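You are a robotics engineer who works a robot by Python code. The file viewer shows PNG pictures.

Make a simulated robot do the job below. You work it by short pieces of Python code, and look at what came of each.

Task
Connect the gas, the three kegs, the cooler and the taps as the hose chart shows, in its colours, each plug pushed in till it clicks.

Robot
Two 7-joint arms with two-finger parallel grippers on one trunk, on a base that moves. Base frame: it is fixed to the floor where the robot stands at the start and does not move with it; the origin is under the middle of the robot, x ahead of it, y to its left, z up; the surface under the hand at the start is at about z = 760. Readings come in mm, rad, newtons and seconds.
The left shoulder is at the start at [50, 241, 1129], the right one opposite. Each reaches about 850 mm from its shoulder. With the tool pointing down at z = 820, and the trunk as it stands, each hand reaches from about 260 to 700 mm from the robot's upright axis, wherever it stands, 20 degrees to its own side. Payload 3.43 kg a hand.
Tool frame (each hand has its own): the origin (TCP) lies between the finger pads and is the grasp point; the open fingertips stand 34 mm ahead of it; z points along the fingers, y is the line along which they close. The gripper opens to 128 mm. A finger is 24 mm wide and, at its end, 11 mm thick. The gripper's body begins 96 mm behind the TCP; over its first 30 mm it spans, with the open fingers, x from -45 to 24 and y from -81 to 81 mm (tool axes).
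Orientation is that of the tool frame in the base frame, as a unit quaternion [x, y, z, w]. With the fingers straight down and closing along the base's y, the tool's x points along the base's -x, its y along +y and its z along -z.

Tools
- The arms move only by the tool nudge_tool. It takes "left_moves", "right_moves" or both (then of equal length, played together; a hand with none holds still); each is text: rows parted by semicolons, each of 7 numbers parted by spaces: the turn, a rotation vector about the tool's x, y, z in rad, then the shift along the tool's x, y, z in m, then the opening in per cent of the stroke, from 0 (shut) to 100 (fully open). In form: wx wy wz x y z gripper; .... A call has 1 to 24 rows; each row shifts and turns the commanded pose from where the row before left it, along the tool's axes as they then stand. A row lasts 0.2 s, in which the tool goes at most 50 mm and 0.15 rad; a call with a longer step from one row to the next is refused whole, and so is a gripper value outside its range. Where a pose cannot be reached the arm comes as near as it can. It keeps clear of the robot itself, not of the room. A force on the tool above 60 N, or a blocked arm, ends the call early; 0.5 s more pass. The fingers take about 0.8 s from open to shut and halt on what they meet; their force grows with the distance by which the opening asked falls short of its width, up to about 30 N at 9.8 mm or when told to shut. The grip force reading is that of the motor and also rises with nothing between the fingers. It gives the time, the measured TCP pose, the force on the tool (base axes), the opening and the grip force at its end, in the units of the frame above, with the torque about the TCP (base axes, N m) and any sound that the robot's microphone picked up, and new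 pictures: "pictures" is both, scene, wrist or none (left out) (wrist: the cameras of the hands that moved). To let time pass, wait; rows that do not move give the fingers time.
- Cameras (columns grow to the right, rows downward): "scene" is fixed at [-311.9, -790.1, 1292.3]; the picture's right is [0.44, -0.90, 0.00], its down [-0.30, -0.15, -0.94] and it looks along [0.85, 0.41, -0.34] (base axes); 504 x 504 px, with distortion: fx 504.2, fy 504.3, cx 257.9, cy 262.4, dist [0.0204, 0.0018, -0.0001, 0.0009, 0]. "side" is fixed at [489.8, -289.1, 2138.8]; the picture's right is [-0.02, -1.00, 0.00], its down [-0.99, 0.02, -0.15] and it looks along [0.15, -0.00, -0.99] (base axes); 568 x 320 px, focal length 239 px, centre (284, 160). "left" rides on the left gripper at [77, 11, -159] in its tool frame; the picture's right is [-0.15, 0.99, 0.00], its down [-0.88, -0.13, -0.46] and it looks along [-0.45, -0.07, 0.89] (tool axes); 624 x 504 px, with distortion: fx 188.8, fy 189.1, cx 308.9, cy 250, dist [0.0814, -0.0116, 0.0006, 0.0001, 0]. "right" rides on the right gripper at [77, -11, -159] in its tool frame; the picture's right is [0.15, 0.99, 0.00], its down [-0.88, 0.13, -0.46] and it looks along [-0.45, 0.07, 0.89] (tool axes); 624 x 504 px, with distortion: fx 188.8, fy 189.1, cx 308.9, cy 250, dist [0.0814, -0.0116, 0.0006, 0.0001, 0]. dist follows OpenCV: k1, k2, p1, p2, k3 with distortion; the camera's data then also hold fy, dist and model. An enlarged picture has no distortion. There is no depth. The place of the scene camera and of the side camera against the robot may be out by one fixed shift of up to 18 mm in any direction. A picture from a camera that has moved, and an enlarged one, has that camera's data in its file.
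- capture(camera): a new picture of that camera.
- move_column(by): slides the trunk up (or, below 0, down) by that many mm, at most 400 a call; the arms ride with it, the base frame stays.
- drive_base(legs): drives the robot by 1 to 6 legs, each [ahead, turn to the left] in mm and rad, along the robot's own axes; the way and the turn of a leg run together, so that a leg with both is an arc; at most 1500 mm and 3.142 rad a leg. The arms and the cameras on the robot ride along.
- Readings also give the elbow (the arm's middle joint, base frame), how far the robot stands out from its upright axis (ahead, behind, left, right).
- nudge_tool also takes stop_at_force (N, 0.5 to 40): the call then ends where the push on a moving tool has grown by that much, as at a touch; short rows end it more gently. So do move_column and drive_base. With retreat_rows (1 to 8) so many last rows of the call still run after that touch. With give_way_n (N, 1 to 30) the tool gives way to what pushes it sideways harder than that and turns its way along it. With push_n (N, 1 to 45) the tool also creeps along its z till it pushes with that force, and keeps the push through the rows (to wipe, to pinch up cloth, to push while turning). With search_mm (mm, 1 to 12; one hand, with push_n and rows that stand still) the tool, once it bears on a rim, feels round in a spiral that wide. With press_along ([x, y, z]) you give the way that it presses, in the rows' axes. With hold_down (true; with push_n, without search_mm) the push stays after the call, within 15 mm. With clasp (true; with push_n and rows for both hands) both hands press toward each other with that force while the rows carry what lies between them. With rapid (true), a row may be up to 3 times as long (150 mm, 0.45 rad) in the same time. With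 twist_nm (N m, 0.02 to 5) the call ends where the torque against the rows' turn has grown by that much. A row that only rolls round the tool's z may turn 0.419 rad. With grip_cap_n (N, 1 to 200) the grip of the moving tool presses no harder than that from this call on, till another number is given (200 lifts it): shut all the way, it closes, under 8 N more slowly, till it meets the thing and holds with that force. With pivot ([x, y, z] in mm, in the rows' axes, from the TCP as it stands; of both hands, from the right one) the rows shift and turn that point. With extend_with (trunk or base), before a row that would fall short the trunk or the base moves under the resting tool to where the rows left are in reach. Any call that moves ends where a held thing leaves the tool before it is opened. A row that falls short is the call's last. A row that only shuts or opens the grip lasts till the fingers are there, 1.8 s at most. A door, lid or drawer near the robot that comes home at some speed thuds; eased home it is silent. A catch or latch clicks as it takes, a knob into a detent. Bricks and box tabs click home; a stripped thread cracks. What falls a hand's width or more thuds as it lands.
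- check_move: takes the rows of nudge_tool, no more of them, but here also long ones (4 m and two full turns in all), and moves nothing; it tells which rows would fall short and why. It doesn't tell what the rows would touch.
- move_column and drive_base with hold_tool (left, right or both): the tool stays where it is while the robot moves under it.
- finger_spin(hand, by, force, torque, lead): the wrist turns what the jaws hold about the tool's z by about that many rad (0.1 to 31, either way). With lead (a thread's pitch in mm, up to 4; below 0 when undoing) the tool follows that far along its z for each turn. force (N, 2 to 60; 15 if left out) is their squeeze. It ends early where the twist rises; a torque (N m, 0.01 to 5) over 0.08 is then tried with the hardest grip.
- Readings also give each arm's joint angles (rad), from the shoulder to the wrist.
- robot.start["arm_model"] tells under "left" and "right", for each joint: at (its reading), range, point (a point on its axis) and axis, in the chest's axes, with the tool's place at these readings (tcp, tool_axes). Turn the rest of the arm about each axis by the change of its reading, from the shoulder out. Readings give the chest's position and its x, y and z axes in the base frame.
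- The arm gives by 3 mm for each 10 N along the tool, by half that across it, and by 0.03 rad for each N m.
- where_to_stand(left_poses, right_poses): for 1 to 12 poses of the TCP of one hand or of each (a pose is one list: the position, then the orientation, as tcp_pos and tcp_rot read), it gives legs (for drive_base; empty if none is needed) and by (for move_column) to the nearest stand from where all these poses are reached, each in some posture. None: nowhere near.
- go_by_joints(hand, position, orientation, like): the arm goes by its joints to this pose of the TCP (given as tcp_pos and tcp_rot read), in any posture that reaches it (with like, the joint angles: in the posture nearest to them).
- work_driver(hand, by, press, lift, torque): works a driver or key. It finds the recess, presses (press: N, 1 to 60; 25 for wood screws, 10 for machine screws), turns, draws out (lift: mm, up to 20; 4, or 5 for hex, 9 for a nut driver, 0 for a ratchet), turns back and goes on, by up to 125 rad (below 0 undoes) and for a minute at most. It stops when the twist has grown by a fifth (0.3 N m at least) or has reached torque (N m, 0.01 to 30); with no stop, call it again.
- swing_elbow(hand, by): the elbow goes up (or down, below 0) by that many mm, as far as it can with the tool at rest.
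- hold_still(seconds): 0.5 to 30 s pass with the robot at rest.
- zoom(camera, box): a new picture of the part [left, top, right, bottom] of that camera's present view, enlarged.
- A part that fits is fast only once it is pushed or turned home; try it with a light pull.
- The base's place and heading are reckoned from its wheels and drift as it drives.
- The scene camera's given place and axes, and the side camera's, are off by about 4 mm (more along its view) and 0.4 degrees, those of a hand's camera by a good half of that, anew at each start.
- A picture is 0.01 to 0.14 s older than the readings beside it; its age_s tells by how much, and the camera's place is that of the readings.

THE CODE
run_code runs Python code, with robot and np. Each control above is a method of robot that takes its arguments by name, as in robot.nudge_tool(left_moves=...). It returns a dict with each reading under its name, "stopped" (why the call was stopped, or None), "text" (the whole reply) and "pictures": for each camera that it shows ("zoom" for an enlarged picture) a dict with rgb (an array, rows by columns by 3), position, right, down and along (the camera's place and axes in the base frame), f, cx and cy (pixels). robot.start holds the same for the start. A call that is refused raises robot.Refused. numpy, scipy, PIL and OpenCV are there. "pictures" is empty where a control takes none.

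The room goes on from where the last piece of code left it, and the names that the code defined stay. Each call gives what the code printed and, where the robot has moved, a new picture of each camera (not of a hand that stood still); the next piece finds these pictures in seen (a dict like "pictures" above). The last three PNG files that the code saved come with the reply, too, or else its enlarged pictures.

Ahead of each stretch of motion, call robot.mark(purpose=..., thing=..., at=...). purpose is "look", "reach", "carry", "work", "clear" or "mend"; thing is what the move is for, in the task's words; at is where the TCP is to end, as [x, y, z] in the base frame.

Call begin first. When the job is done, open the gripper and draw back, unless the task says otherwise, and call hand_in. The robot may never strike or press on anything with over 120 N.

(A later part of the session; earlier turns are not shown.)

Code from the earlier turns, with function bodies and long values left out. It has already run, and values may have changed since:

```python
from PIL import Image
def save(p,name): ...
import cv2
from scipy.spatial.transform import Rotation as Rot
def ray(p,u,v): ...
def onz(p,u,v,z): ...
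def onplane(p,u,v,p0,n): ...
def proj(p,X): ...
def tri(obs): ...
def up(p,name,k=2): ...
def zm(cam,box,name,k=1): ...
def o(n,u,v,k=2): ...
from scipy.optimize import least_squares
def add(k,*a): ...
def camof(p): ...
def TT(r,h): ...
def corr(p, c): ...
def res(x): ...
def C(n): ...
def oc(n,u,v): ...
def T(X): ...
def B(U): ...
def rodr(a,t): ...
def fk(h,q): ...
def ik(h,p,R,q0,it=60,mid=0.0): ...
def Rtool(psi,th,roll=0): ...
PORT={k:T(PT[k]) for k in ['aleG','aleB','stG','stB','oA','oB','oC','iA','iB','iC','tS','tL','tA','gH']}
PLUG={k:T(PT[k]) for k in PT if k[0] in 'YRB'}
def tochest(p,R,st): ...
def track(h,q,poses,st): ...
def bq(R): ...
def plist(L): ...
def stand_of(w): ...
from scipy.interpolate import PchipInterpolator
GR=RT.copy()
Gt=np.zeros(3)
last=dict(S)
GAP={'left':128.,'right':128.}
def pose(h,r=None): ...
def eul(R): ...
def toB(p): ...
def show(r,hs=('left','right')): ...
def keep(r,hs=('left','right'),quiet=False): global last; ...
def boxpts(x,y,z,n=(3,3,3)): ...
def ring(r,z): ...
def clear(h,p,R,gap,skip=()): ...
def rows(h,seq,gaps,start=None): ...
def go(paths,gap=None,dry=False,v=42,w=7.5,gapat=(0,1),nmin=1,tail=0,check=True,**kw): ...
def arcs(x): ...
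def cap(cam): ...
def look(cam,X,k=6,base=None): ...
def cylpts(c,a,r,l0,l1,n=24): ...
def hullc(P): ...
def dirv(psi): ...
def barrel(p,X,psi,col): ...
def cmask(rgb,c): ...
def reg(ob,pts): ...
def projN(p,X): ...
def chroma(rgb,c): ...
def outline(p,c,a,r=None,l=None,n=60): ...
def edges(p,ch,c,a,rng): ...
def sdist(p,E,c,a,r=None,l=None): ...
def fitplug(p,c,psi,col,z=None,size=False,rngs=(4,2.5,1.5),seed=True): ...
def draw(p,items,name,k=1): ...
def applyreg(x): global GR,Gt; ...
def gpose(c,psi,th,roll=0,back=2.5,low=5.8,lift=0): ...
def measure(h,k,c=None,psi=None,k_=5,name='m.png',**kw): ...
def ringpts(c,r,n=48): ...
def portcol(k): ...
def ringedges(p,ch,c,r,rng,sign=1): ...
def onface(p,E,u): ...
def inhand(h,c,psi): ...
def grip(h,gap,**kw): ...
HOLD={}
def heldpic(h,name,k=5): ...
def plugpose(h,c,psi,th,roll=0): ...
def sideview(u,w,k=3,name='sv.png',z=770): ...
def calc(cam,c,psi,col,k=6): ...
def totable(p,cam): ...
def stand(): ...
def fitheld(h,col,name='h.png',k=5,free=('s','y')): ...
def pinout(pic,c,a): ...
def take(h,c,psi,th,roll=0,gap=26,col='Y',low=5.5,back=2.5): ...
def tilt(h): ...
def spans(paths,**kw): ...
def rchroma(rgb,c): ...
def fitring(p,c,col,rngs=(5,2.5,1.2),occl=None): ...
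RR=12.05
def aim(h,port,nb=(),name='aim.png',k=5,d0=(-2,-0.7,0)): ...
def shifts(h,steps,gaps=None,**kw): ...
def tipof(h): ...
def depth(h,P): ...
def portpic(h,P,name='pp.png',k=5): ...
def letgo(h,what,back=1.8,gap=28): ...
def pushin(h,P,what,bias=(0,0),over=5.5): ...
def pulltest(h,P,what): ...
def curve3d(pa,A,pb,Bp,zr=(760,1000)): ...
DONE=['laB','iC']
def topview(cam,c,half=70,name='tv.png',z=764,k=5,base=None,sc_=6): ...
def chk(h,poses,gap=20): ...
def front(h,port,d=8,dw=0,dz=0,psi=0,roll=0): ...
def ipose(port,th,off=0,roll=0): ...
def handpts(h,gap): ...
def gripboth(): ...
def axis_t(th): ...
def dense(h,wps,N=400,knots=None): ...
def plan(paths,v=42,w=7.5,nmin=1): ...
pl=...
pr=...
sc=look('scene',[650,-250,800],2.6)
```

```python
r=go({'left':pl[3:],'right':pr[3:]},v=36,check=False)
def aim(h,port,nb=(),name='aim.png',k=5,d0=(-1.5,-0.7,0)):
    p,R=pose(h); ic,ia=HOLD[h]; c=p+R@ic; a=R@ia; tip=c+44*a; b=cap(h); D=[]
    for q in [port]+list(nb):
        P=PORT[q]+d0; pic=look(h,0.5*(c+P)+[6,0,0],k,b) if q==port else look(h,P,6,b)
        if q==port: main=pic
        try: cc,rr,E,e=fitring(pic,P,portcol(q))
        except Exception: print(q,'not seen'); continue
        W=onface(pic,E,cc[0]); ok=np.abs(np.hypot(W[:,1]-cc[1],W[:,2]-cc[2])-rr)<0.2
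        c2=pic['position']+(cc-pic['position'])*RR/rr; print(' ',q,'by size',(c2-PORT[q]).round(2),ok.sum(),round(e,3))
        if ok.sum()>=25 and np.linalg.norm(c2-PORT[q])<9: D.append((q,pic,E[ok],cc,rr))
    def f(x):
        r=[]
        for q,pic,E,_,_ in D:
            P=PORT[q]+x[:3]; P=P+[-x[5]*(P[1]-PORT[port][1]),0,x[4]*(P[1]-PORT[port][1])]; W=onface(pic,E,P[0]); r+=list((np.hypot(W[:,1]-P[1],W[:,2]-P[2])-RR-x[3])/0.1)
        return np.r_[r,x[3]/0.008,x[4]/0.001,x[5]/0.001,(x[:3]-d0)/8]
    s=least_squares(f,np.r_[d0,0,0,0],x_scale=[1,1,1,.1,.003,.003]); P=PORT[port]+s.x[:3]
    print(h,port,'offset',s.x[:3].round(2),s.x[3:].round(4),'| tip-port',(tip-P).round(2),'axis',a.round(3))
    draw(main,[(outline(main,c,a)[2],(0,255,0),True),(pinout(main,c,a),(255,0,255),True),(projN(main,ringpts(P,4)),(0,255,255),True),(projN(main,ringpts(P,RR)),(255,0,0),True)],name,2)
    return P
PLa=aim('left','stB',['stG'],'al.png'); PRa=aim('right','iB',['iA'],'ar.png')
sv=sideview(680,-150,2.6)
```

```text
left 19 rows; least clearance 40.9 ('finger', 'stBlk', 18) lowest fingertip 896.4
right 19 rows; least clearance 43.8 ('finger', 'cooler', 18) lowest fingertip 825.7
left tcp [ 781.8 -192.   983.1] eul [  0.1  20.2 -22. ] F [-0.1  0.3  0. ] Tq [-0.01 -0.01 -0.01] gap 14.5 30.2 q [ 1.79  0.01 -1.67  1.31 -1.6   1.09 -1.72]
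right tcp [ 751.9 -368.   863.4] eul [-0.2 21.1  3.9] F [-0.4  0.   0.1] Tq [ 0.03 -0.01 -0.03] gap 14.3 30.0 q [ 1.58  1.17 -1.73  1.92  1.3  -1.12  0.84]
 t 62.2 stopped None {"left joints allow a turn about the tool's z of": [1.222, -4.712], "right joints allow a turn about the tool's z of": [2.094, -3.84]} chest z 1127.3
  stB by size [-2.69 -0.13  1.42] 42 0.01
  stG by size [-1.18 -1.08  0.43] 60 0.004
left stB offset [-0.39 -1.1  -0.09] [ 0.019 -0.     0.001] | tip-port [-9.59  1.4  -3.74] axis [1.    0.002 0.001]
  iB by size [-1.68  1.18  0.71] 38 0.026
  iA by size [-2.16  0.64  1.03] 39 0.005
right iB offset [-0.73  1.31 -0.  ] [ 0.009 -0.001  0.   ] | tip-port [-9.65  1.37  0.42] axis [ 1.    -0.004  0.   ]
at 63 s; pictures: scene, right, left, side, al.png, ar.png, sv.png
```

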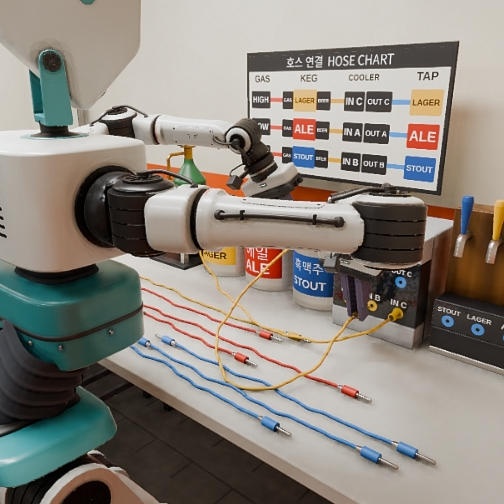

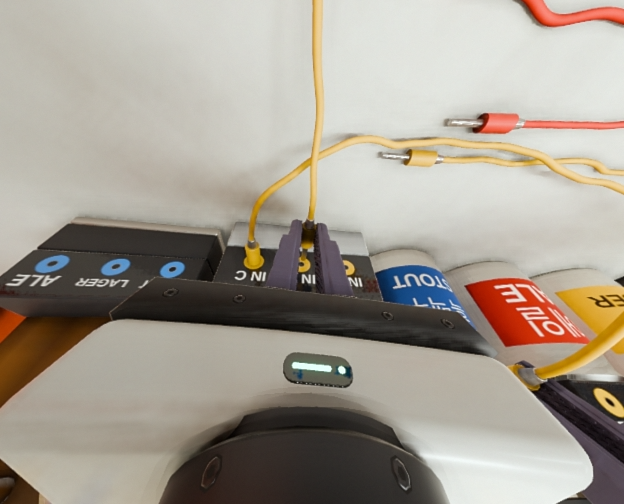

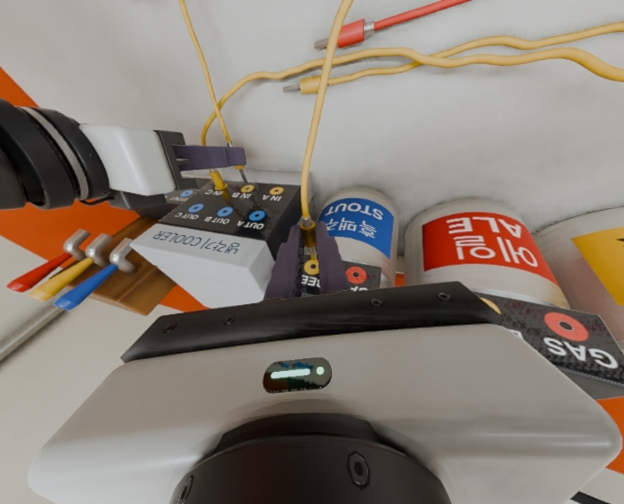

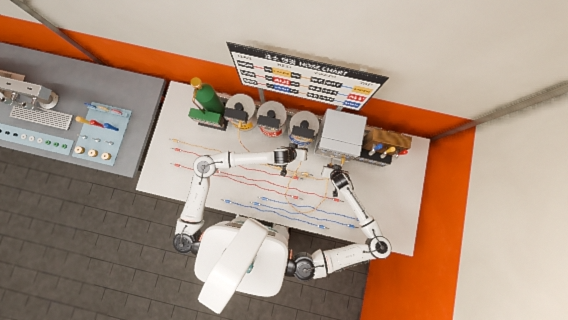

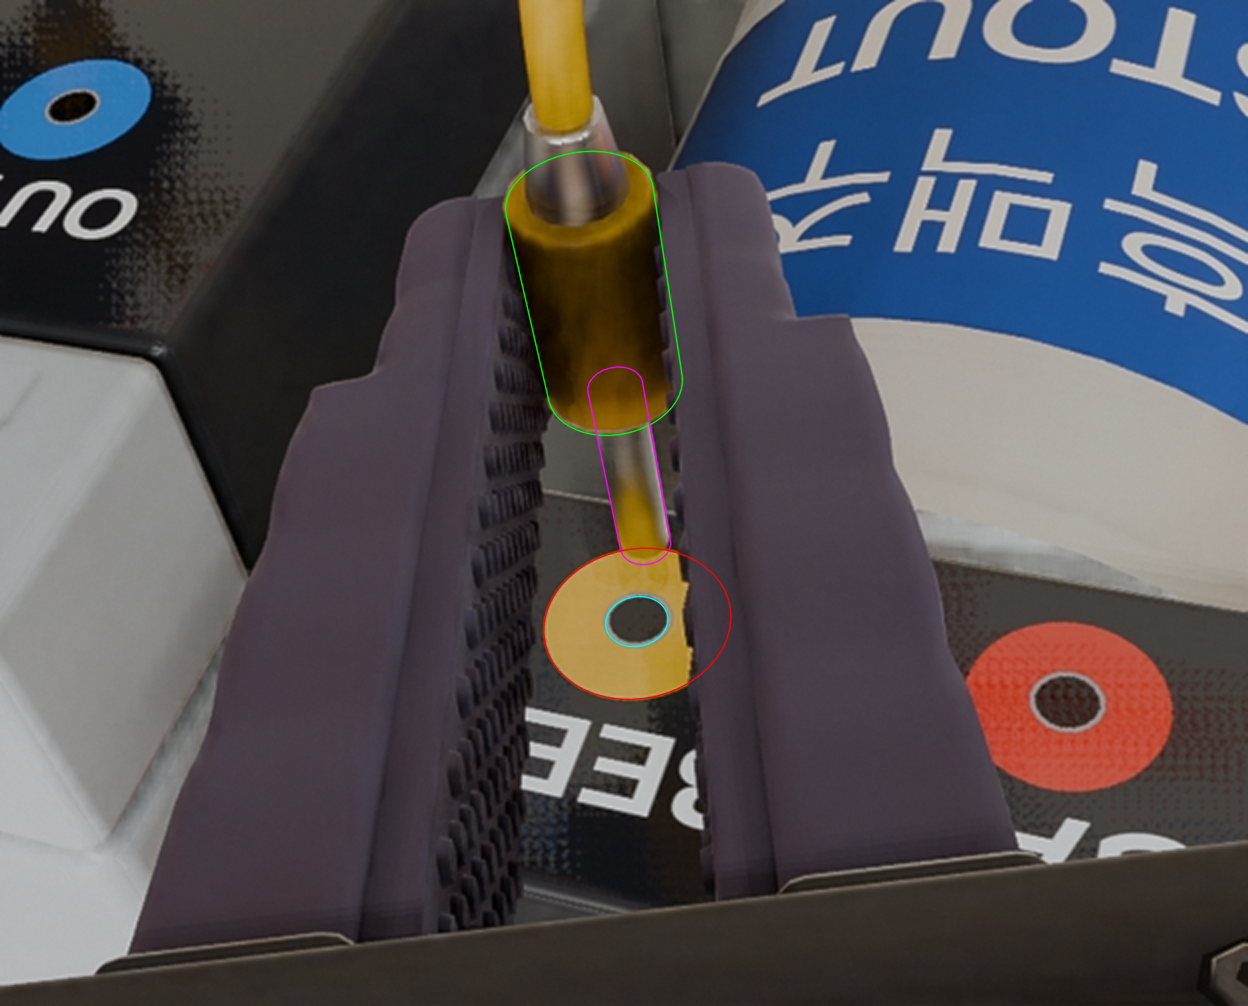

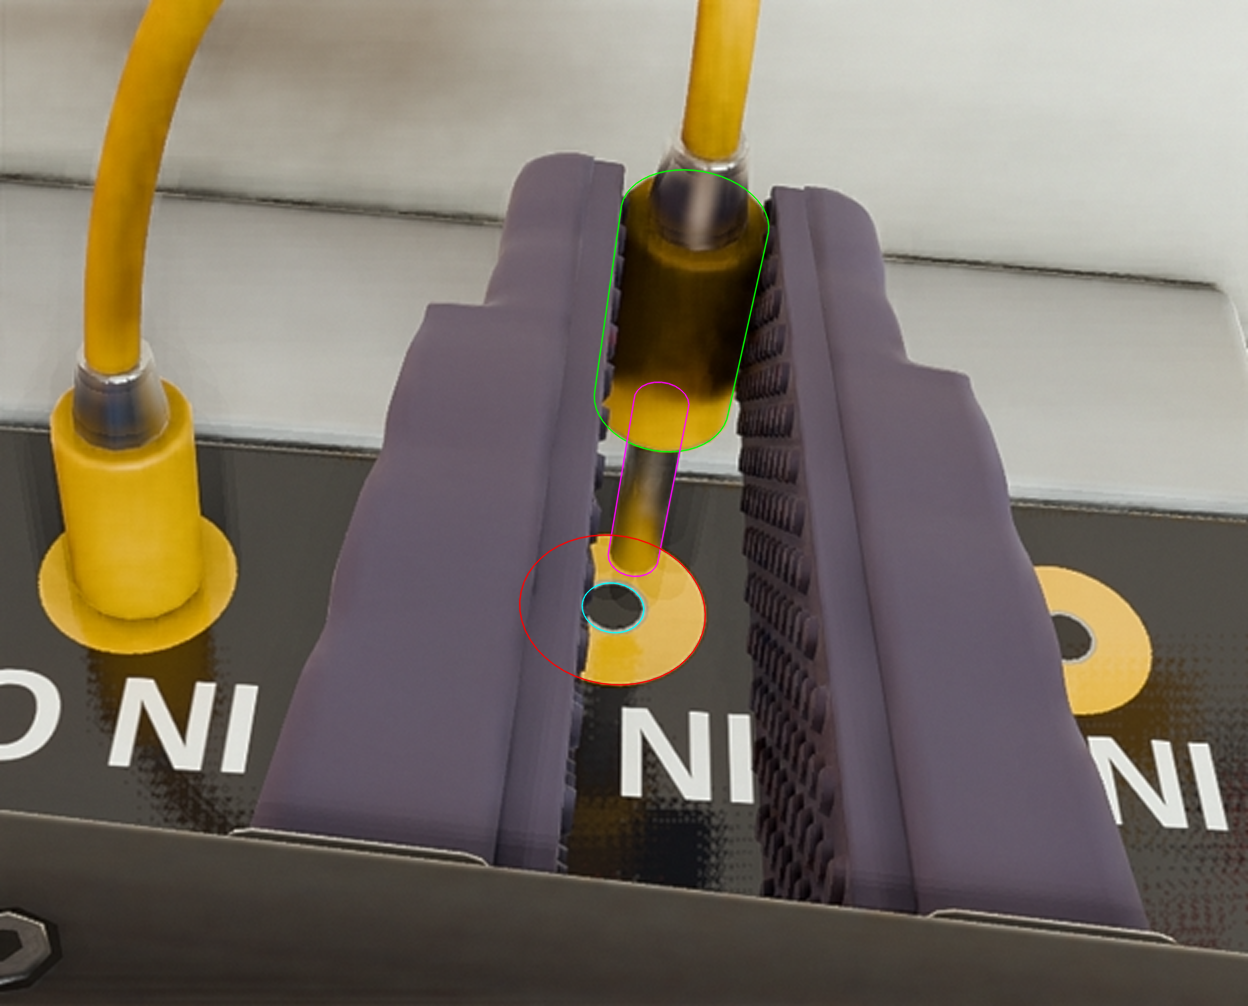

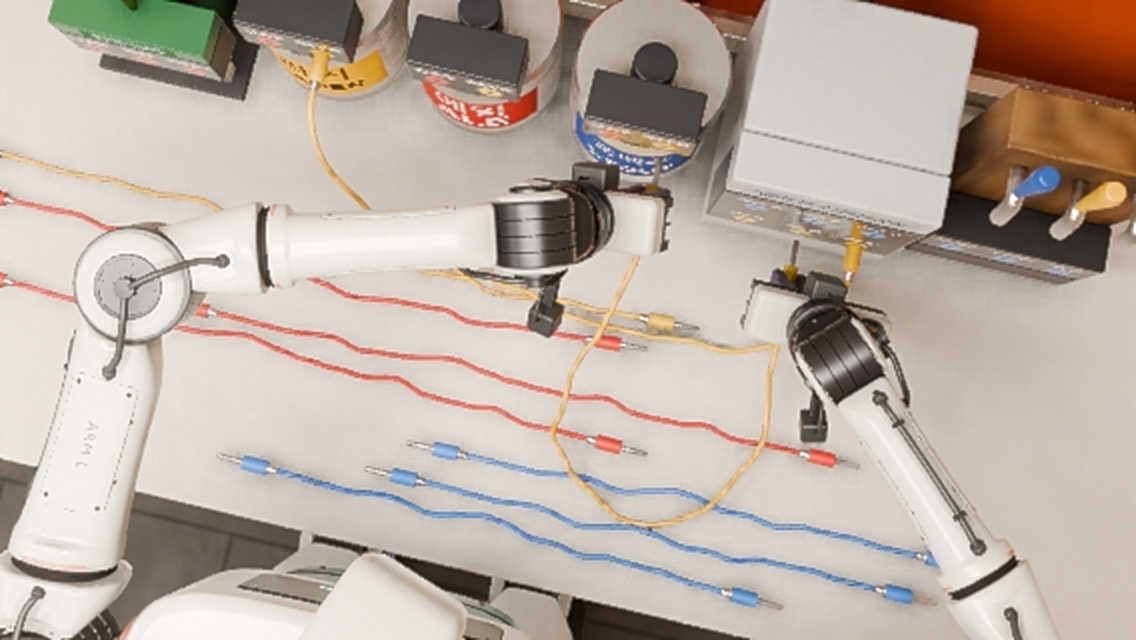

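```python
def pulltest(h,P,what,k=0.53):
    F=-(GR.T@np.array(last[h+'_ft_force']))[0]; d=k*(F+4.3)
    robot.mark(purpose='work',thing=what+', light pull',at=toB(pose(h)[0]))
    r=shifts(h,[[-d*0.55,0,0],[-d*0.45,0,0],[0,0,0],[0,0,0]]); dd=depth(h,P); Fm=(GR.T@np.array(r[h+'_mean force']))[0]
    if Fm<2 and dd[0]>27.5:
        r=shifts(h,[[-k*(4.3-Fm),0,0],[0,0,0],[0,0,0]]); dd=depth(h,P); Fm=(GR.T@np.array(r[h+'_mean force']))[0]
    ok=Fm>1.5 and dd[0]>26.5; print('pull',round(Fm,1),'holds' if ok else 'CHECK'); return ok,Fm
def plugin(h,port,P,what,bias=(0,0),gap=28):
    r=pushin(h,P,what,bias); heard=r.get('heard')
    if not heard or 'snap' not in str(heard): print('NO SNAP at',port); portpic(h,P,port+'.png'); return False
    ok,Fm=pulltest(h,P,what)
    if ok: letgo(h,what,0.5*Fm,gap); DONE.append(port)
    portpic(h,P,port+'.png'); return ok
if plugin('left','stB',PLa,'yellow plug, Stout keg BEER',(0,0.3)):
    PRa=aim('right','iB',['iA'],'ar.png')
    plugin('right','iB',PRa,'yellow plug, cooler IN B',(0,0.3))
sv=sideview(680,-50,2.2)
```

```text
left tcp [ 805.6 -192.8  986.8] eul [  0.5  19.7 -21.6] F [-4.5  3.6 -2.3] Tq [0.13 0.2  0.1 ] gap 14.5 29.7 q [ 1.78 -0.03 -1.65  1.18 -1.56  1.11 -1.83]
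 t 64.5 stopped None {"left joints allow a turn about the tool's z of": [1.047, -4.887]} chest z 1127.3
   tip - port [14.   1.  -0.6]
left tcp [ 823.5 -192.5  988.1] eul [  0.1  19.5 -21.8] F [-8.8  1.7 -0.9] Tq [ 0.06  0.23 -0.06] gap 14.5 30.1 q [ 1.75 -0.07 -1.64  1.06 -1.54  1.11 -1.92]
 t 66.4 stopped None {"left joints allow a turn about the tool's z of": [1.047, -4.887], 'heard': 'snap'} chest z 1126.7
   tip - port [31.7  0.7  0.5]
left tcp [ 823.4 -192.2  987.7] eul [ -0.3  20.2 -22.2] F [ 3.4 -1.7 -2.8] Tq [-0.04  0.02 -0.05] gap 14.5 30.1 q [ 1.76 -0.05 -1.64  1.09 -1.55  1.1  -1.9 ]
 t 67.4 stopped None {'left_mean force': [1.56, -3.08, -3.08], 'right_mean force': [-0.47, 0.07, -0.3], "left joints allow a turn about the tool's z of": [1.047, -4.887]} chest z 1127.3
   tip - port [31.9  0.8  0.9]
pull 2.2 holds
left tcp [ 822.1 -192.9  987.9] eul [ -0.3  20.2 -22.2] F [ 0.1 -0.2 -0.8] Tq [ 0.03 -0.01  0.  ] gap 28.3 0.0 q [ 1.76 -0.05 -1.64  1.1  -1.55  1.1  -1.9 ]
 t 68.3 stopped None {"left joints allow a turn about the tool's z of": [1.047, -4.887]} chest z 1127.3
  iB by size [-1.97 -1.29 -0.26] 36 0.034
  iA by size [-2.59 -2.    0.29] 39 0.013
right iB offset [-0.83 -1.15 -1.11] [ 0.011  0.    -0.001] | tip-port [-9.69  1.54  0.3 ] axis [ 1.    -0.006 -0.002]
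right tcp [ 775.3 -371.   862.7] eul [-0.2 21.   4. ] F [-3.9  1.2  1.5] Tq [-0.02  0.    0.04] gap 14.3 30.0 q [ 1.57  1.12 -1.72  1.81  1.33 -1.12  0.78]
 t 70.2 stopped None {"right joints allow a turn about the tool's z of": [2.269, -3.665]} chest z 1127.6
   tip - port [13.8  0.8  0.7]
right tcp [ 791.  -371.3  864.6] eul [ 0.  19.8  4. ] F [-14.5   1.1   4.7] Tq [0.03 0.34 0.09] gap 14.3 29.8 q [ 1.57  1.07 -1.7   1.72  1.37 -1.13  0.73]
 t 71.9 stopped None {"right joints allow a turn about the tool's z of": [2.269, -3.665], 'heard': 'snap'} chest z 1127.2
   tip - port [28.9  0.9  1.4]
right tcp [ 790.5 -372.1  863. ] eul [-0.2 21.4  3.9] F [4.5 1.  0. ] Tq [ 0.03 -0.02  0.06] gap 14.3 29.9 q [ 1.56  1.09 -1.7   1.76  1.34 -1.11  0.76]
 t 72.8 stopped None {'left_mean force': [0.18, 0.08, -0.01], 'right_mean force': [3.89, 0.16, 0.54], "right joints allow a turn about the tool's z of": [2.269, -3.665]} chest z 1126.5
   tip - port [29.2 -0.2  1.4]
pull 3.7 holds
right tcp [ 788.7 -371.9  862.7] eul [-0.1 20.9  3.7] F [-0.1 -0.3 -0.3] Tq [-0.01 -0.   -0.02] gap 28.7 0.0 q [ 1.56  1.08 -1.7   1.75  1.34 -1.12  0.76]
 t 73.8 stopped None {"right joints allow a turn about the tool's z of": [2.269, -3.665]} chest z 1126.6
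at 74 s; pictures: scene, right, left, side, ar.png, iB.png, sv.png
```

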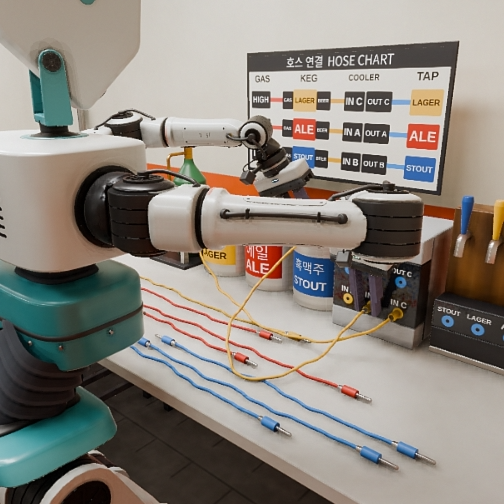

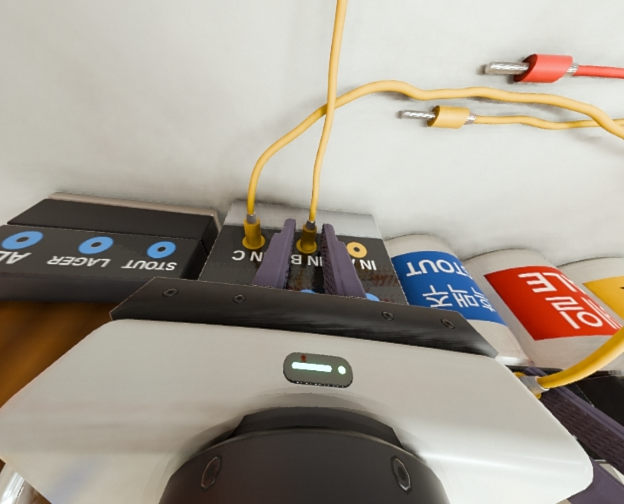

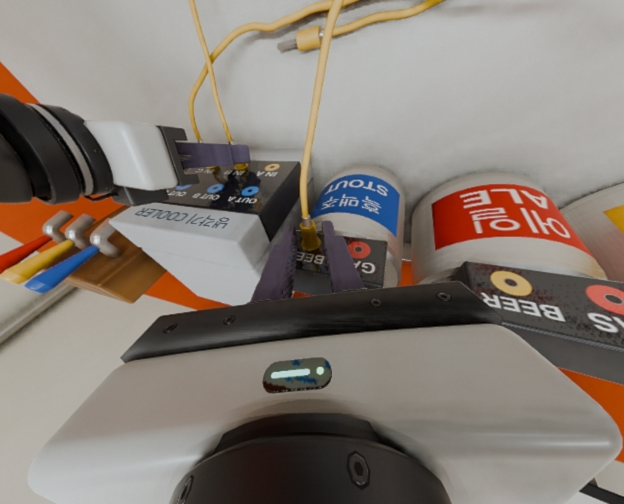

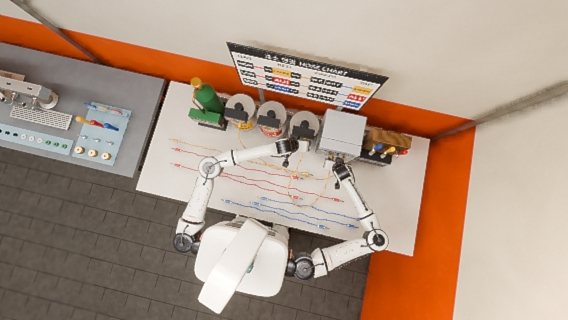

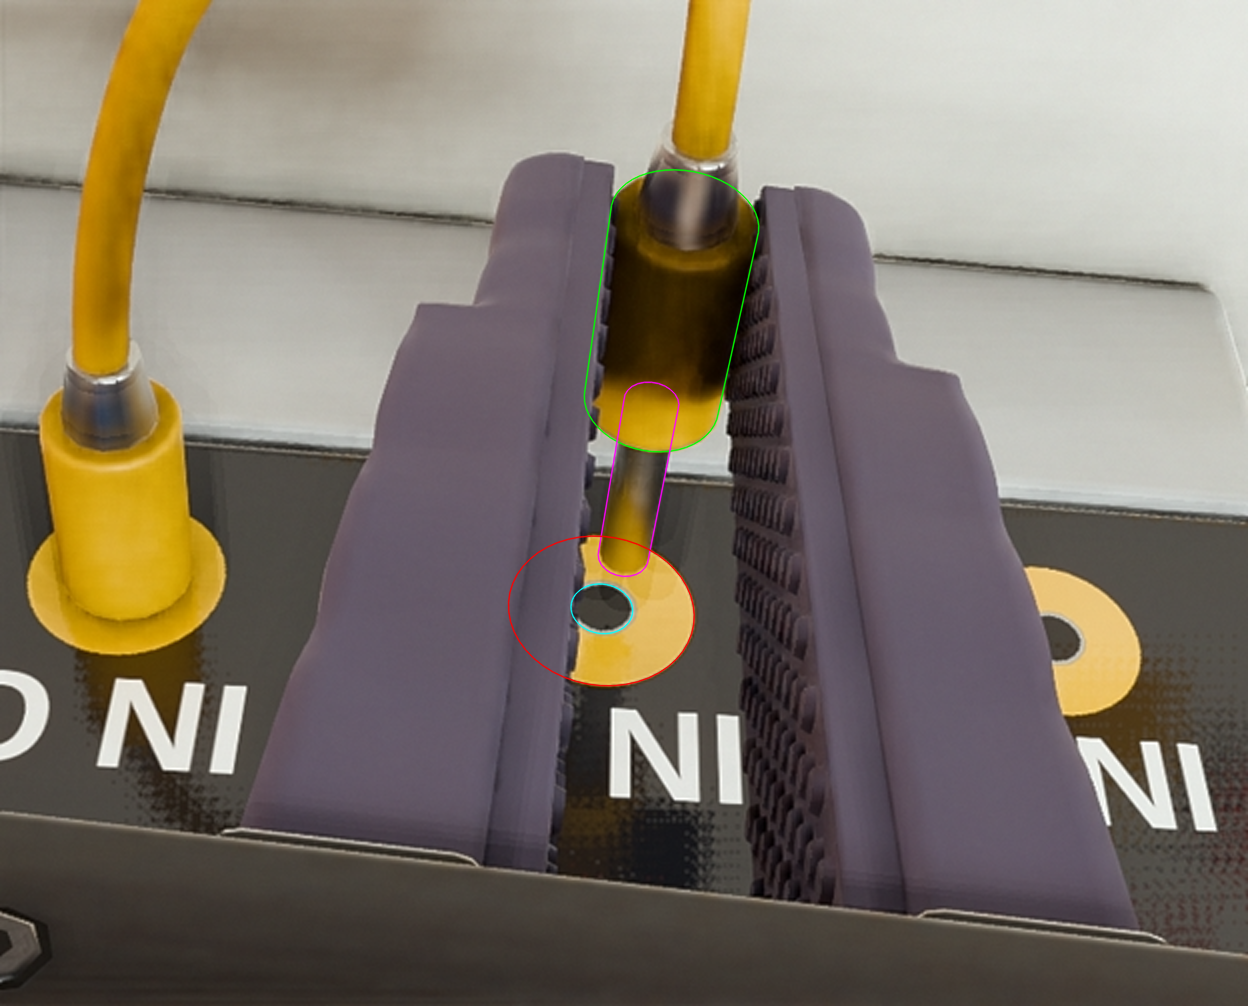

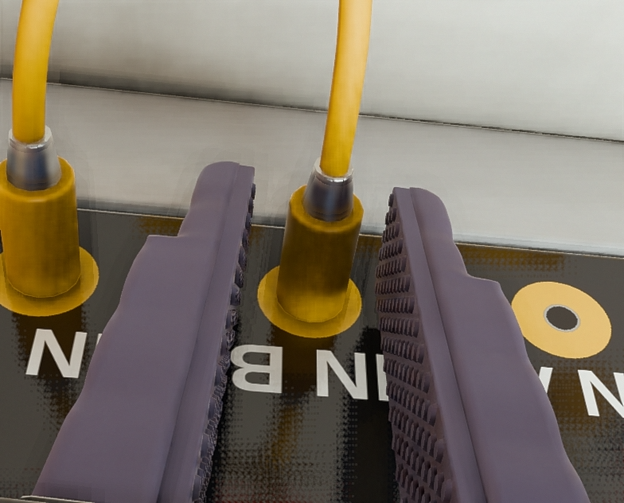

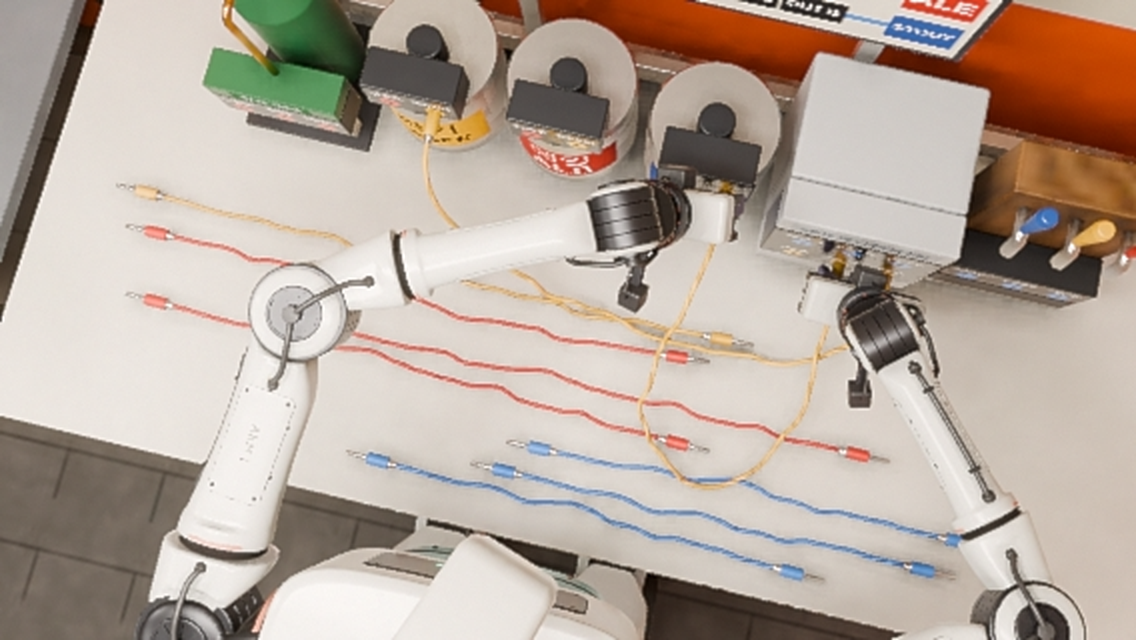

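```python
up(look('right',PORT['stB']-[15,0,0],6),'v1.png',1); up(look('side',PORT['stB']-[15,0,0],6),'v2.png',1)
def gp2(c,psi,th,roll=0): p,R=gpose([0,0,0],0,th); R2=Rtool(psi,th,roll); return np.array(c,float)+R2@R.T@p,R2
Lp=[('Y3L',gpose(PLUG['Y3L'],90,22)),('pull',gp2([590,740,1000],100,45)),('aleB',ipose('aleB',22,-6,-20)),('R1L',gpose(PLUG['R1L'],90,22)),('gL',ipose('gL',22,-6)),('R2L',gpose(PLUG['R2L'],90,22)),('gM',ipose('gM',22,-6)),('R3L',gpose(PLUG['R3L'],90,22)),('gH',ipose('gH',22,-6))]
Rp=[('Y3R',gpose([690,40,768],-82,20)),('iA',ipose('iA',20,-6)),('R1R',gpose([650,80,768],-85,15)),('aleG',ipose('aleG',15,-6,0)),('R2R',gpose([590,70,768],-88,15)),('stG',ipose('stG',15,-6)),('R3R',gpose([550,70,768],-88,15)),('laG',ipose('laG',15,-6,25))]
for hd in (20,27):
    print(hd); st=(243,-55,hd,0); track('left',np.array(last['left_joint angles']),Lp,st); track('right',np.array(last['right_joint angles']),Rp,st)
w=robot.where_to_stand(left_poses=plist(Lp),right_poses=plist(Rp)); print(w['text'])
```

```text
20
left Y3L [ 1.48  0.48 -1.84  0.81 -1.81  1.3  -1.49] 0.0 0.0 elbow [332. 366. -32.] reach 577
left pull [ 1.86  0.84 -1.91  1.01 -2.13  1.55 -1.6 ] 0.0 0.0 elbow [264. 458.  58.] reach 553
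left aleB [ 1.68 -0.12 -1.51  0.94 -1.52  1.16 -2.36] 0.0 0.0 elbow [354. 184.  33.] reach 562
left R1L [ 1.51  0.67 -1.85  1.23 -1.89  1.35 -1.27] 0.0 0.0 elbow [304. 419. -21.] reach 522
left gL [ 1.52  0.54 -1.55  0.99 -1.69  1.15 -2.97] 13.2 0.06 elbow [326. 382. -13.] reach 556
left R2L [ 1.49  0.42 -1.84  1.8  -1.9   1.63 -0.49] 0.0 0.0 elbow [339. 351. -27.] reach 410
left gM [ 1.58  0.47 -1.68  1.06 -1.61  1.12 -2.87] 0.0 0.0 elbow [336. 363.   2.] reach 547
left R3L [ 1.47  0.93 -1.79  1.69 -2.02  1.45 -1.07] 0.0 0.0 elbow [249. 478. -25.] reach 435
left gH [ 1.58  0.42 -1.65  1.15 -1.69  1.14 -2.72] 0.0 0.0 elbow [342. 348.  -0.] reach 533
right Y3R [ 1.26  0.07 -1.48  1.28  1.19 -1.89  2.97] 0.0 0.0 elbow [ 346. -244.  -94.] reach 513
right iA [ 1.48  1.47 -1.62  2.04  1.21 -1.25  0.99] 0.0 0.0 elbow [ 101. -548.   -5.] reach 352
right R1R [ 1.07 -0.03 -1.23  1.26  0.96 -1.98  2.97] 9.5 0.02 elbow [ 325. -212. -141.] reach 516
right aleG [ 1.76  0.37 -1.59  1.29  1.48 -1.59  1.26] 0.0 0.0 elbow [ 341. -334.   56.] reach 511
right R2R [ 2.09 -0.37 -2.53  1.51  2.55 -0.92  2.97] 9.5 0.05 elbow [ 305. -118.  127.] reach 472
right stG [ 1.99  0.9  -1.85  1.75  1.59 -1.48  1.17] 0.0 0.0 elbow [ 241. -473.   80.] reach 421
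right R3R [ 2.14 -0.37 -2.5   1.6   2.59 -0.86  2.97] 20.2 0.1 elbow [ 298. -118.  139.] reach 453
right laG [ 1.73  0.17 -1.63  1.07  1.59 -1.13  1.34] 0.0 0.0 elbow [ 355. -273.   47.] reach 545
27
left Y3L [ 1.42  0.16 -1.78  0.41 -1.81  1.28 -1.69] 0.0 0.0 elbow [355. 270. -49.] reach 605
left pull [ 1.81  0.58 -1.9   0.78 -2.07  1.48 -1.67] 0.0 0.0 elbow [314. 395.  57.] reach 580
left aleB [ 1.67 -0.35 -1.49  0.67 -1.47  1.17 -2.53] 0.0 0.0 elbow [332. 115.  31.] reach 590
left R1L [ 1.5   0.44 -1.86  1.03 -1.85  1.33 -1.36] 0.0 0.0 elbow [337. 357. -26.] reach 551
left gL [ 1.66  0.34 -1.88  0.86 -1.43  1.01 -2.97] 30.7 0.13 elbow [348. 325.  20.] reach 571
left R2L [ 1.56  0.24 -1.92  1.67 -1.83  1.55 -0.56] 0.0 0.0 elbow [355. 297. -11.] reach 438
left gM [ 1.57  0.23 -1.67  0.85 -1.57  1.11 -2.97] 3.1 0.01 elbow [356. 294.  -1.] reach 572
left R3L [ 1.5   0.73 -1.83  1.55 -1.98  1.42 -1.12] 0.0 0.0 elbow [294. 432. -23.] reach 463
left gH [ 1.56  0.18 -1.64  0.93 -1.64  1.14 -2.84] 0.0 0.0 elbow [358. 279.  -4.] reach 563
right Y3R [ 1.14  0.23 -1.32  1.4   1.09 -1.98  2.97] 9.3 0.03 elbow [ 330. -292. -123.] reach 493
right iA [ 1.36  1.69 -1.53  2.13  1.21 -1.21  0.99] 0.0 0.0 elbow [  33. -551.    5.] reach 331
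right R1R [ 1.04  0.12 -1.17  1.35  0.97 -1.98  2.97] 25.4 0.07 elbow [ 321. -260. -151.] reach 501
right aleG [ 1.78  0.57 -1.61  1.46  1.48 -1.61  1.35] 0.0 0.0 elbow [ 316. -392.   56.] reach 481
right R2R [ 2.08 -0.24 -2.54  1.56  2.53 -0.95  2.97] 16.8 0.11 elbow [ 318. -155.  131.] reach 463
right stG [ 2.03  1.11 -1.86  1.87  1.56 -1.54  1.21] 0.0 0.0 elbow [ 191. -510.   64.] reach 394
right R3R [ 2.23 -0.37 -2.54  1.7   2.7  -0.83  2.97] 22.8 0.11 elbow [ 284. -118.  162.] reach 433
right laG [ 1.77  0.38 -1.69  1.27  1.58 -1.11  1.45] 0.0 0.0 elbow [ 340. -337.   57.] reach 515
legs: None
by: None
at 74 s; pictures: scene, side, v1.png, v2.png
```

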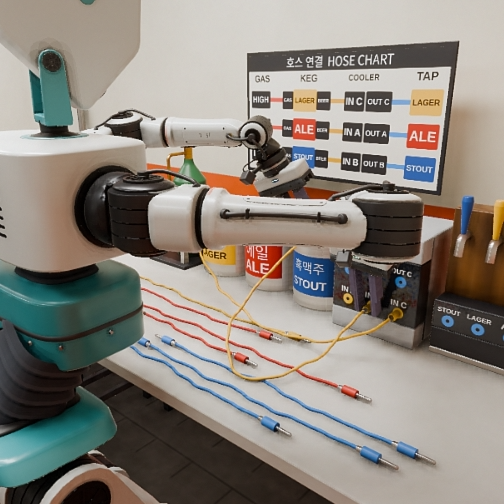

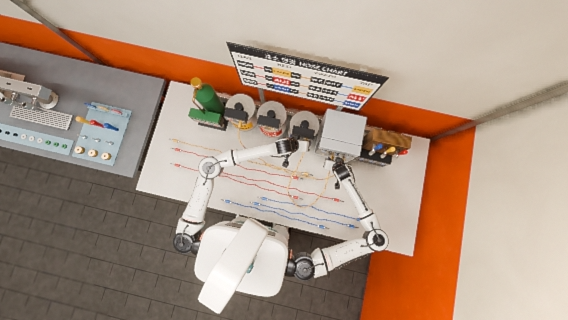

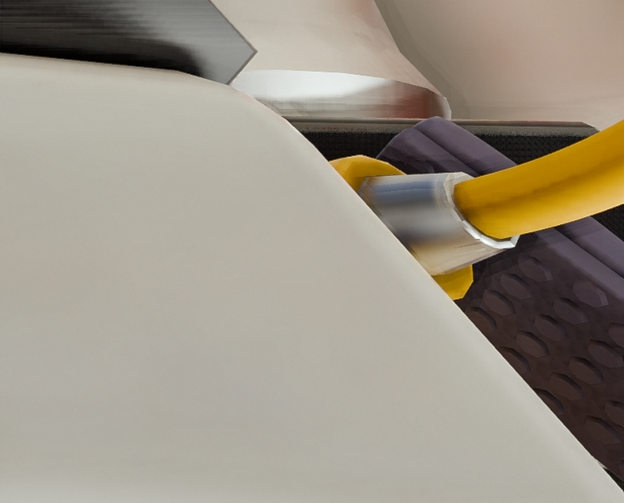

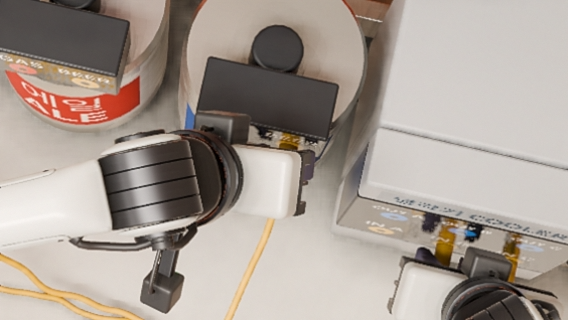

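```python
Lp=[('Y3L',gpose(PLUG['Y3L'],90,22)),('pull',gp2([650,780,900],95,30)),('aleB',ipose('aleB',22,-6,-28)),('R1L',gpose(PLUG['R1L'],90,22)),('gM',ipose('gM',22,-6)),('R2L',gpose(PLUG['R2L'],90,22)),('gL',ipose('gL',22,-6)),('R3L',gpose(PLUG['R3L'],90,22)),('gH',ipose('gH',22,-6,-15))]
Rp=[('Y3R',gpose([690,30,768],-85,20)),('iA',ipose('iA',20,-6)),('R1R',gpose([650,30,768],-88,12)),('stG',ipose('stG',12,-6)),('R2R',gpose([590,20,768],-88,12)),('aleG',ipose('aleG',12,-6,0)),('R3R',gpose([555,10,768],-88,12)),('laG',ipose('laG',12,-6,25))]
st=(235,165,0,0); track('left',np.array(last['left_joint angles']),Lp,st); track('right',np.array(last['right_joint angles']),Rp,st)
def plist(L): return [list(map(float,np.r_[toB(p),Rot.from_matrix(GR@R).as_quat()])) for nm,(p,R) in L]
def simlegs(legs):
    x_,y_,h_=last['robot x, y, heading']; out=[]
    for a,t in legs:
        for i in range(8):
            x_+=a/8*np.cos(h_+t/16); y_+=a/8*np.sin(h_+t/16); h_+=t/8; q=GR.T@(np.array([x_,y_,0])-Gt); out.append((q[0],q[1],np.degrees(h_-np.arctan2(GR[1,0],GR[0,0]))))
    return np.array(out)
w=robot.where_to_stand(left_poses=plist(Lp),right_poses=plist(Rp)); print(w['text']); 
if w.get('legs'): print(simlegs(w['legs'])[-1])
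```

```text
left Y3L [ 1.58  0.82 -1.95  1.63 -1.85  1.49 -0.7 ] 0.0 0.0 elbow [275. 455.  -4.] reach 448
left pull [ 1.75  1.36 -1.77  1.64 -2.03  1.73 -1.24] 0.0 0.0 elbow [133. 540.  11.] reach 445
left aleB [ 1.65 -0.14 -1.52  0.91 -1.66  1.05 -1.95] 0.0 0.0 elbow [353. 177.  25.] reach 565
left R1L [ 1.58  0.86 -1.95  1.85 -1.88  1.54 -0.53] 0.0 0.0 elbow [266. 465.  -6.] reach 400
left gM [ 1.66  0.66 -1.76  1.62 -1.84  1.22 -2.11] 0.0 0.0 elbow [307. 415.  19.] reach 449
left R2L [ 1.55  0.15 -1.91  1.75 -1.64  1.62  0.05] 0.0 0.0 elbow [359. 268. -13.] reach 422
left gL [ 1.72  0.78 -1.84  1.64 -1.79  1.15 -2.21] 0.0 0.0 elbow [283. 445.  28.] reach 445
left R3L [ 1.48  0.95 -1.88  2.17 -1.95  1.66 -0.28] 0.0 0.0 elbow [245. 482. -24.] reach 319
left gH [ 1.57  0.69 -1.67  1.63 -1.76  1.05 -2.1 ] 0.0 0.0 elbow [302. 423.  -2.] reach 448
right Y3R [ 1.37  0.32 -1.65  1.58  1.24 -1.75  2.76] 0.0 0.0 elbow [ 344. -320.  -63.] reach 458
right iA [ 1.46  1.17 -1.55  1.39  1.46 -1.14  0.24] 0.0 0.0 elbow [ 188. -519.  -15.] reach 495
right R1R [ 1.29  0.47 -1.56  1.8   1.25 -1.72  2.87] 0.0 0.0 elbow [ 324. -364.  -78.] reach 411
right stG [ 1.74  0.78 -1.55  1.3   1.55 -1.55  0.52] 0.0 0.0 elbow [ 281. -445.   40.] reach 510
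right R2R [ 1.09  0.53 -1.39  2.04  1.13 -1.89  2.97] 0.0 0.0 elbow [ 297. -381. -126.] reach 354
right aleG [ 1.74  0.38 -1.55  1.18  1.53 -1.56  0.8 ] 0.0 0.0 elbow [ 341. -338.   49.] reach 529
right R3R [ 0.94  0.58 -1.28  2.16  1.05 -1.98  2.97] 5.1 0.02 elbow [ 271. -394. -156.] reach 322
right laG [ 1.55  0.21 -1.29  1.1   1.53 -1.34  0.91] 0.0 0.0 elbow [ 357. -288.   -2.] reach 541
legs: None
by: None
at 74 s; pictures: scene, side
```

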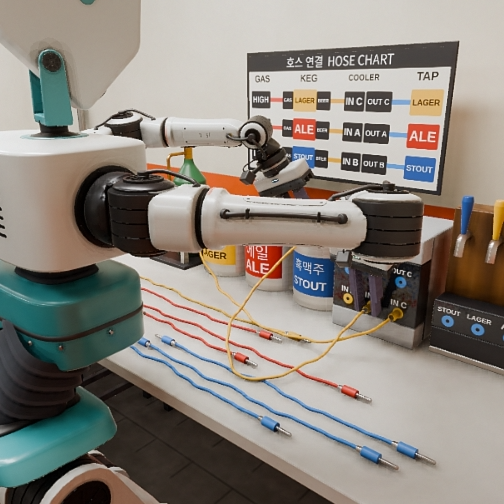

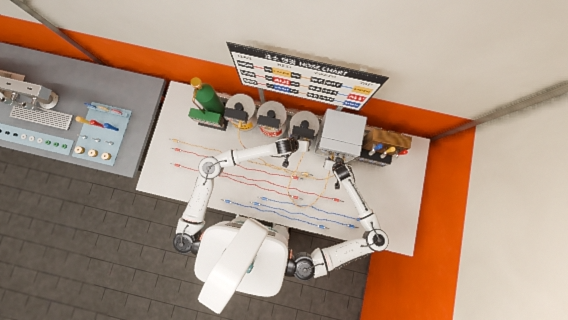

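```python
def rel(pz,st2):
    st1=stand(); p,R=tochest(*pz,(st2[0],st2[1],st2[2],st1[3])); Rh=Rot.from_euler('z',st1[2],degrees=True).as_matrix()
    return Rh@p+[st1[0],st1[1],1129+st1[3]],Rh@R
def teststand(st2,Lp,Rp):
    for h,L,home in [('left',Lp,(np.array([650,150,1000.]),Rtool(40,20))),('right',Rp,(np.array([650,-330,960.]),Rtool(-30,20)))]:
        for nm,pz in L:
            t=chk(h,[home,rel(pz,st2)]); print(h,nm,'ok' if t.startswith('every') else t[:230])
teststand((228,175,0),Lp,Rp)
```

```text
left Y3L ok
left pull ok
left aleB ok
left R1L ok
left gM ok
left R2L ok
left gL ok
left R3L ok
left gH ok
right Y3R right hand would fall short: row 2 (row 2: the arm would meet the other arm; short by 86.0 mm and 0.367 rad; another posture of the arm reaches the last pose; with extend_with the robot looks for a place from which the rows are in
right iA ok
right R1R ok
right stG ok
right R2R ok
right aleG ok
right R3R ok
right laG right hand would fall short: row 2 (row 2: the arm would meet the other arm; short by 134.0 mm and 0.262 rad; the last pose is in reach with the trunk moved by -150.0 mm; with extend_with the robot looks for a place from which the
at 74 s; pictures: scene, side
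```

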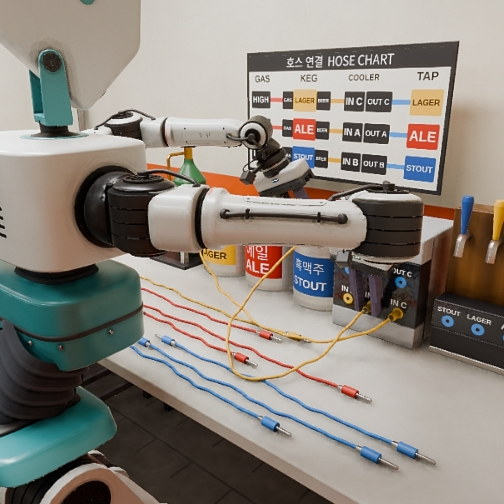

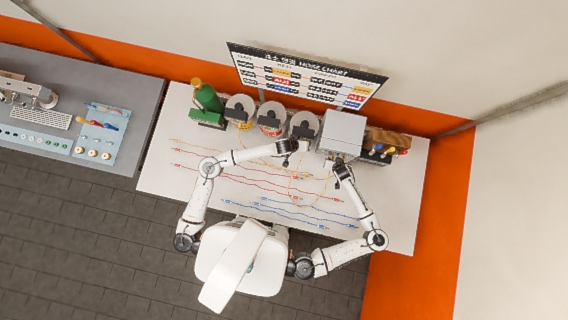

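```python
def off(h,d=36):
    p,R=pose(h); return (p-d*R[:,2]+[-6,0,0],R)
pl=[off('left'),(np.array([700,-40,1040.]),Rtool(22,21,-10)),(np.array([640,270,1000.]),Rtool(72,22))]
pr=[off('right'),(np.array([705,-340,965.]),Rtool(-15,21)),(np.array([625,-270,990.]),Rtool(-55,20))]
robot.mark(purpose='clear',thing='second yellow hose',at=toB(pl[-1][0]))
r=go({'left':pl,'right':pr},gap={'left':30,'right':30},v=40)
def shiftlegs(u1,w1,L=135):
    def f(x):
        e=simlegs([[-L,-x[0]],[-L,x[0]],[x[1],x[0]],[x[1],x[2]]])[-1]; return [e[0]-u1,e[1]-w1,e[2]*5]
    s=np.sign(w1-stand()[1]); x=least_squares(f,[0.9*s,L,-0.9*s]).x
    return [[-float(L),-float(x[0])],[-float(L),float(x[0])],[float(x[1]),float(x[0])],[float(x[1]),float(x[2])]]
legs=shiftlegs(232,175,145); print(legs); print(simlegs(legs)[::2].round())
```

```text
left 15 rows; least clearance 10.4 ('finger', 'stBlk', 0) lowest fingertip 963.1
right 15 rows; least clearance 17.2 ('finger', 'cooler', 0) lowest fingertip 840.7
check: every row is in reach
left tcp [ 639.2  268.3 1004.1] eul [72.2 22.2 -0. ] F [ 0.   0.2 -0.2] Tq [-0.06  0.02  0.04] gap 29.4 0.1 q [ 2.22  0.97 -1.99  2.12 -1.49  1.77 -0.86]
right tcp [ 627.1 -271.5  989.6] eul [-55.2  20.    0.2] F [0.1 0.6 0.6] Tq [ 0.02 -0.04 -0.01] gap 29.2 0.1 q [ 1.96  0.79 -1.68  2.21  1.65 -1.79  2.35]
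 t 77.3 stopped None {"left joints allow a turn about the tool's z of": [2.094, -3.84], "right joints allow a turn about the tool's z of": [0.698, -5.236]} chest z 1125.9
[[-145.0, -0.8511331884488443], [-145.0, 0.8511331884488443], [139.64874065296863, 0.8511331884488443], [139.64874065296863, -0.8578499893189315]]
[[225. -52.  -6.]
 [189. -44. -18.]
 [156. -30. -30.]
 [127.  -8. -42.]
 [102.  18. -42.]
 [ 72.  39. -30.]
 [ 39.  54. -18.]
 [  4.  61.  -6.]
 [  3.  63.   6.]
 [ 37.  71.  19.]
 [ 69.  85.  31.]
 [ 97. 106.  43.]
 [121. 131.  43.]
 [149. 152.  31.]
 [181. 167.  18.]
 [215. 174.   6.]]
at 77 s; pictures: scene, right, left, side
```

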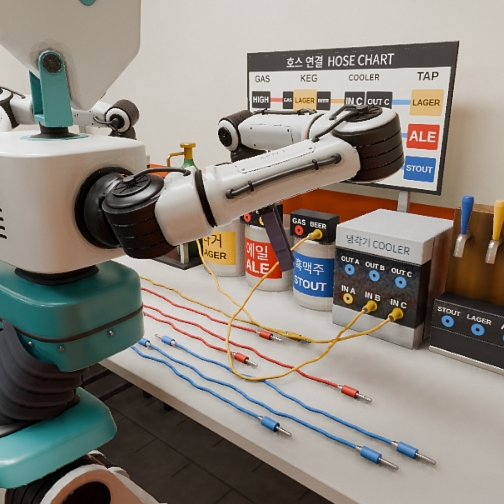

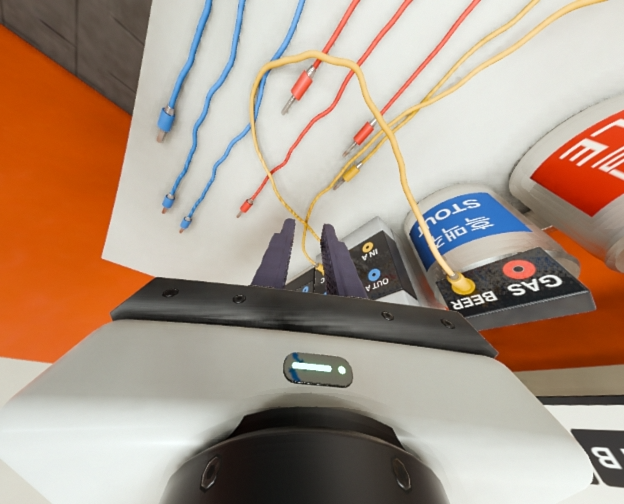

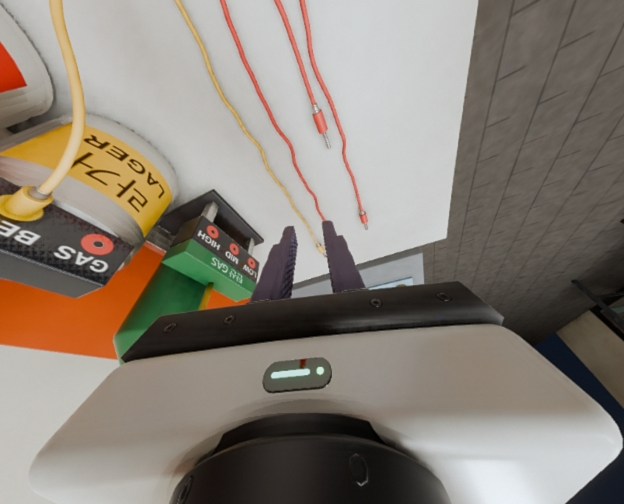

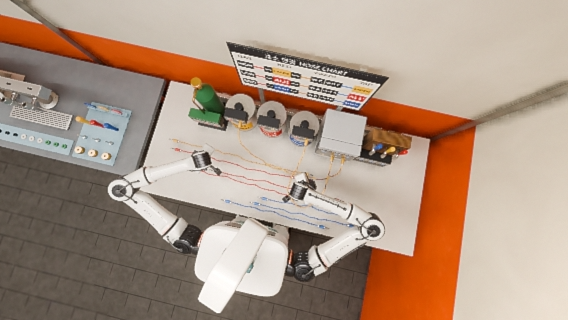

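```python
up(look('scene',PORT['stB'],6),'v1.png',1)
robot.mark(purpose='reach',thing='third yellow hose, left plug',at=toB(gpose(PLUG['Y3L'],90,22)[0]))
r=keep(robot.drive_base(legs=legs)); print(stand())
def reg(ob,pts,c):
    def f(x):
        Rz=Rot.from_euler('z',x[3]).as_matrix()
        return np.concatenate([(proj(p,Rz@(pts[k]-c)+c+x[:3])-uv)/p['f']*1000 for cam,k,p,uv in ob])
    s=least_squares(f,np.zeros(4),x_scale=[1,1,1,0.001],loss='soft_l1',f_scale=2); print('reg',s.x[:3],np.degrees(s.x[3]),'rms mrad',np.sqrt(np.mean(s.fun**2))); return s.x
def applyreg(x,c):
    global GR,Gt
    Rz=Rot.from_euler('z',x[3]).as_matrix(); Gt=Gt+GR@(c+x[:3]-Rz@c); GR=GR@Rz
for h in ('left','right'):
    b=cap(h); im=np.ascontiguousarray(b['rgb']).astype(np.uint8).copy(); im=cv2.resize(im,None,fx=2,fy=2)
    for k,X in {**PLUG,**PORT}.items():
        if (X-b['position'])@b['along']>60:
            u,v=proj(b,X)*2
            if 0<u<1248 and 0<v<1008: cv2.circle(im,(int(u),int(v)),3,(0,255,0),-1); cv2.putText(im,k,(int(u)+5,int(v)-5),0,0.5,(0,120,0),1)
    Image.fromarray(im).save(h+'.png')
```

```text
left tcp [ 629.4  488.8 1003.9] eul [71.7 22.3 -0.1] F [-0.6  0.3  1. ] Tq [-0.   -0.02  0.02] gap 29.4 0.0 q [ 2.21  0.98 -1.98  2.12 -1.5   1.77 -0.86]
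right tcp [613.9 -51.3 990.5] eul [-55.5  19.9   0.1] F [-0.8 -1.  -0.3] Tq [-0.02  0.04  0.03] gap 29.2 0.1 q [ 1.96  0.78 -1.68  2.21  1.65 -1.79  2.35]
 t 86.6 stopped None {} chest z 1124.2
(np.float64(232.78765845867179), np.float64(166.84567278766852), np.float64(0.1984452470727519), np.float64(-4.400000000000091))
at 87 s; pictures: scene, right, left, side, v1.png, left.png, right.png
```

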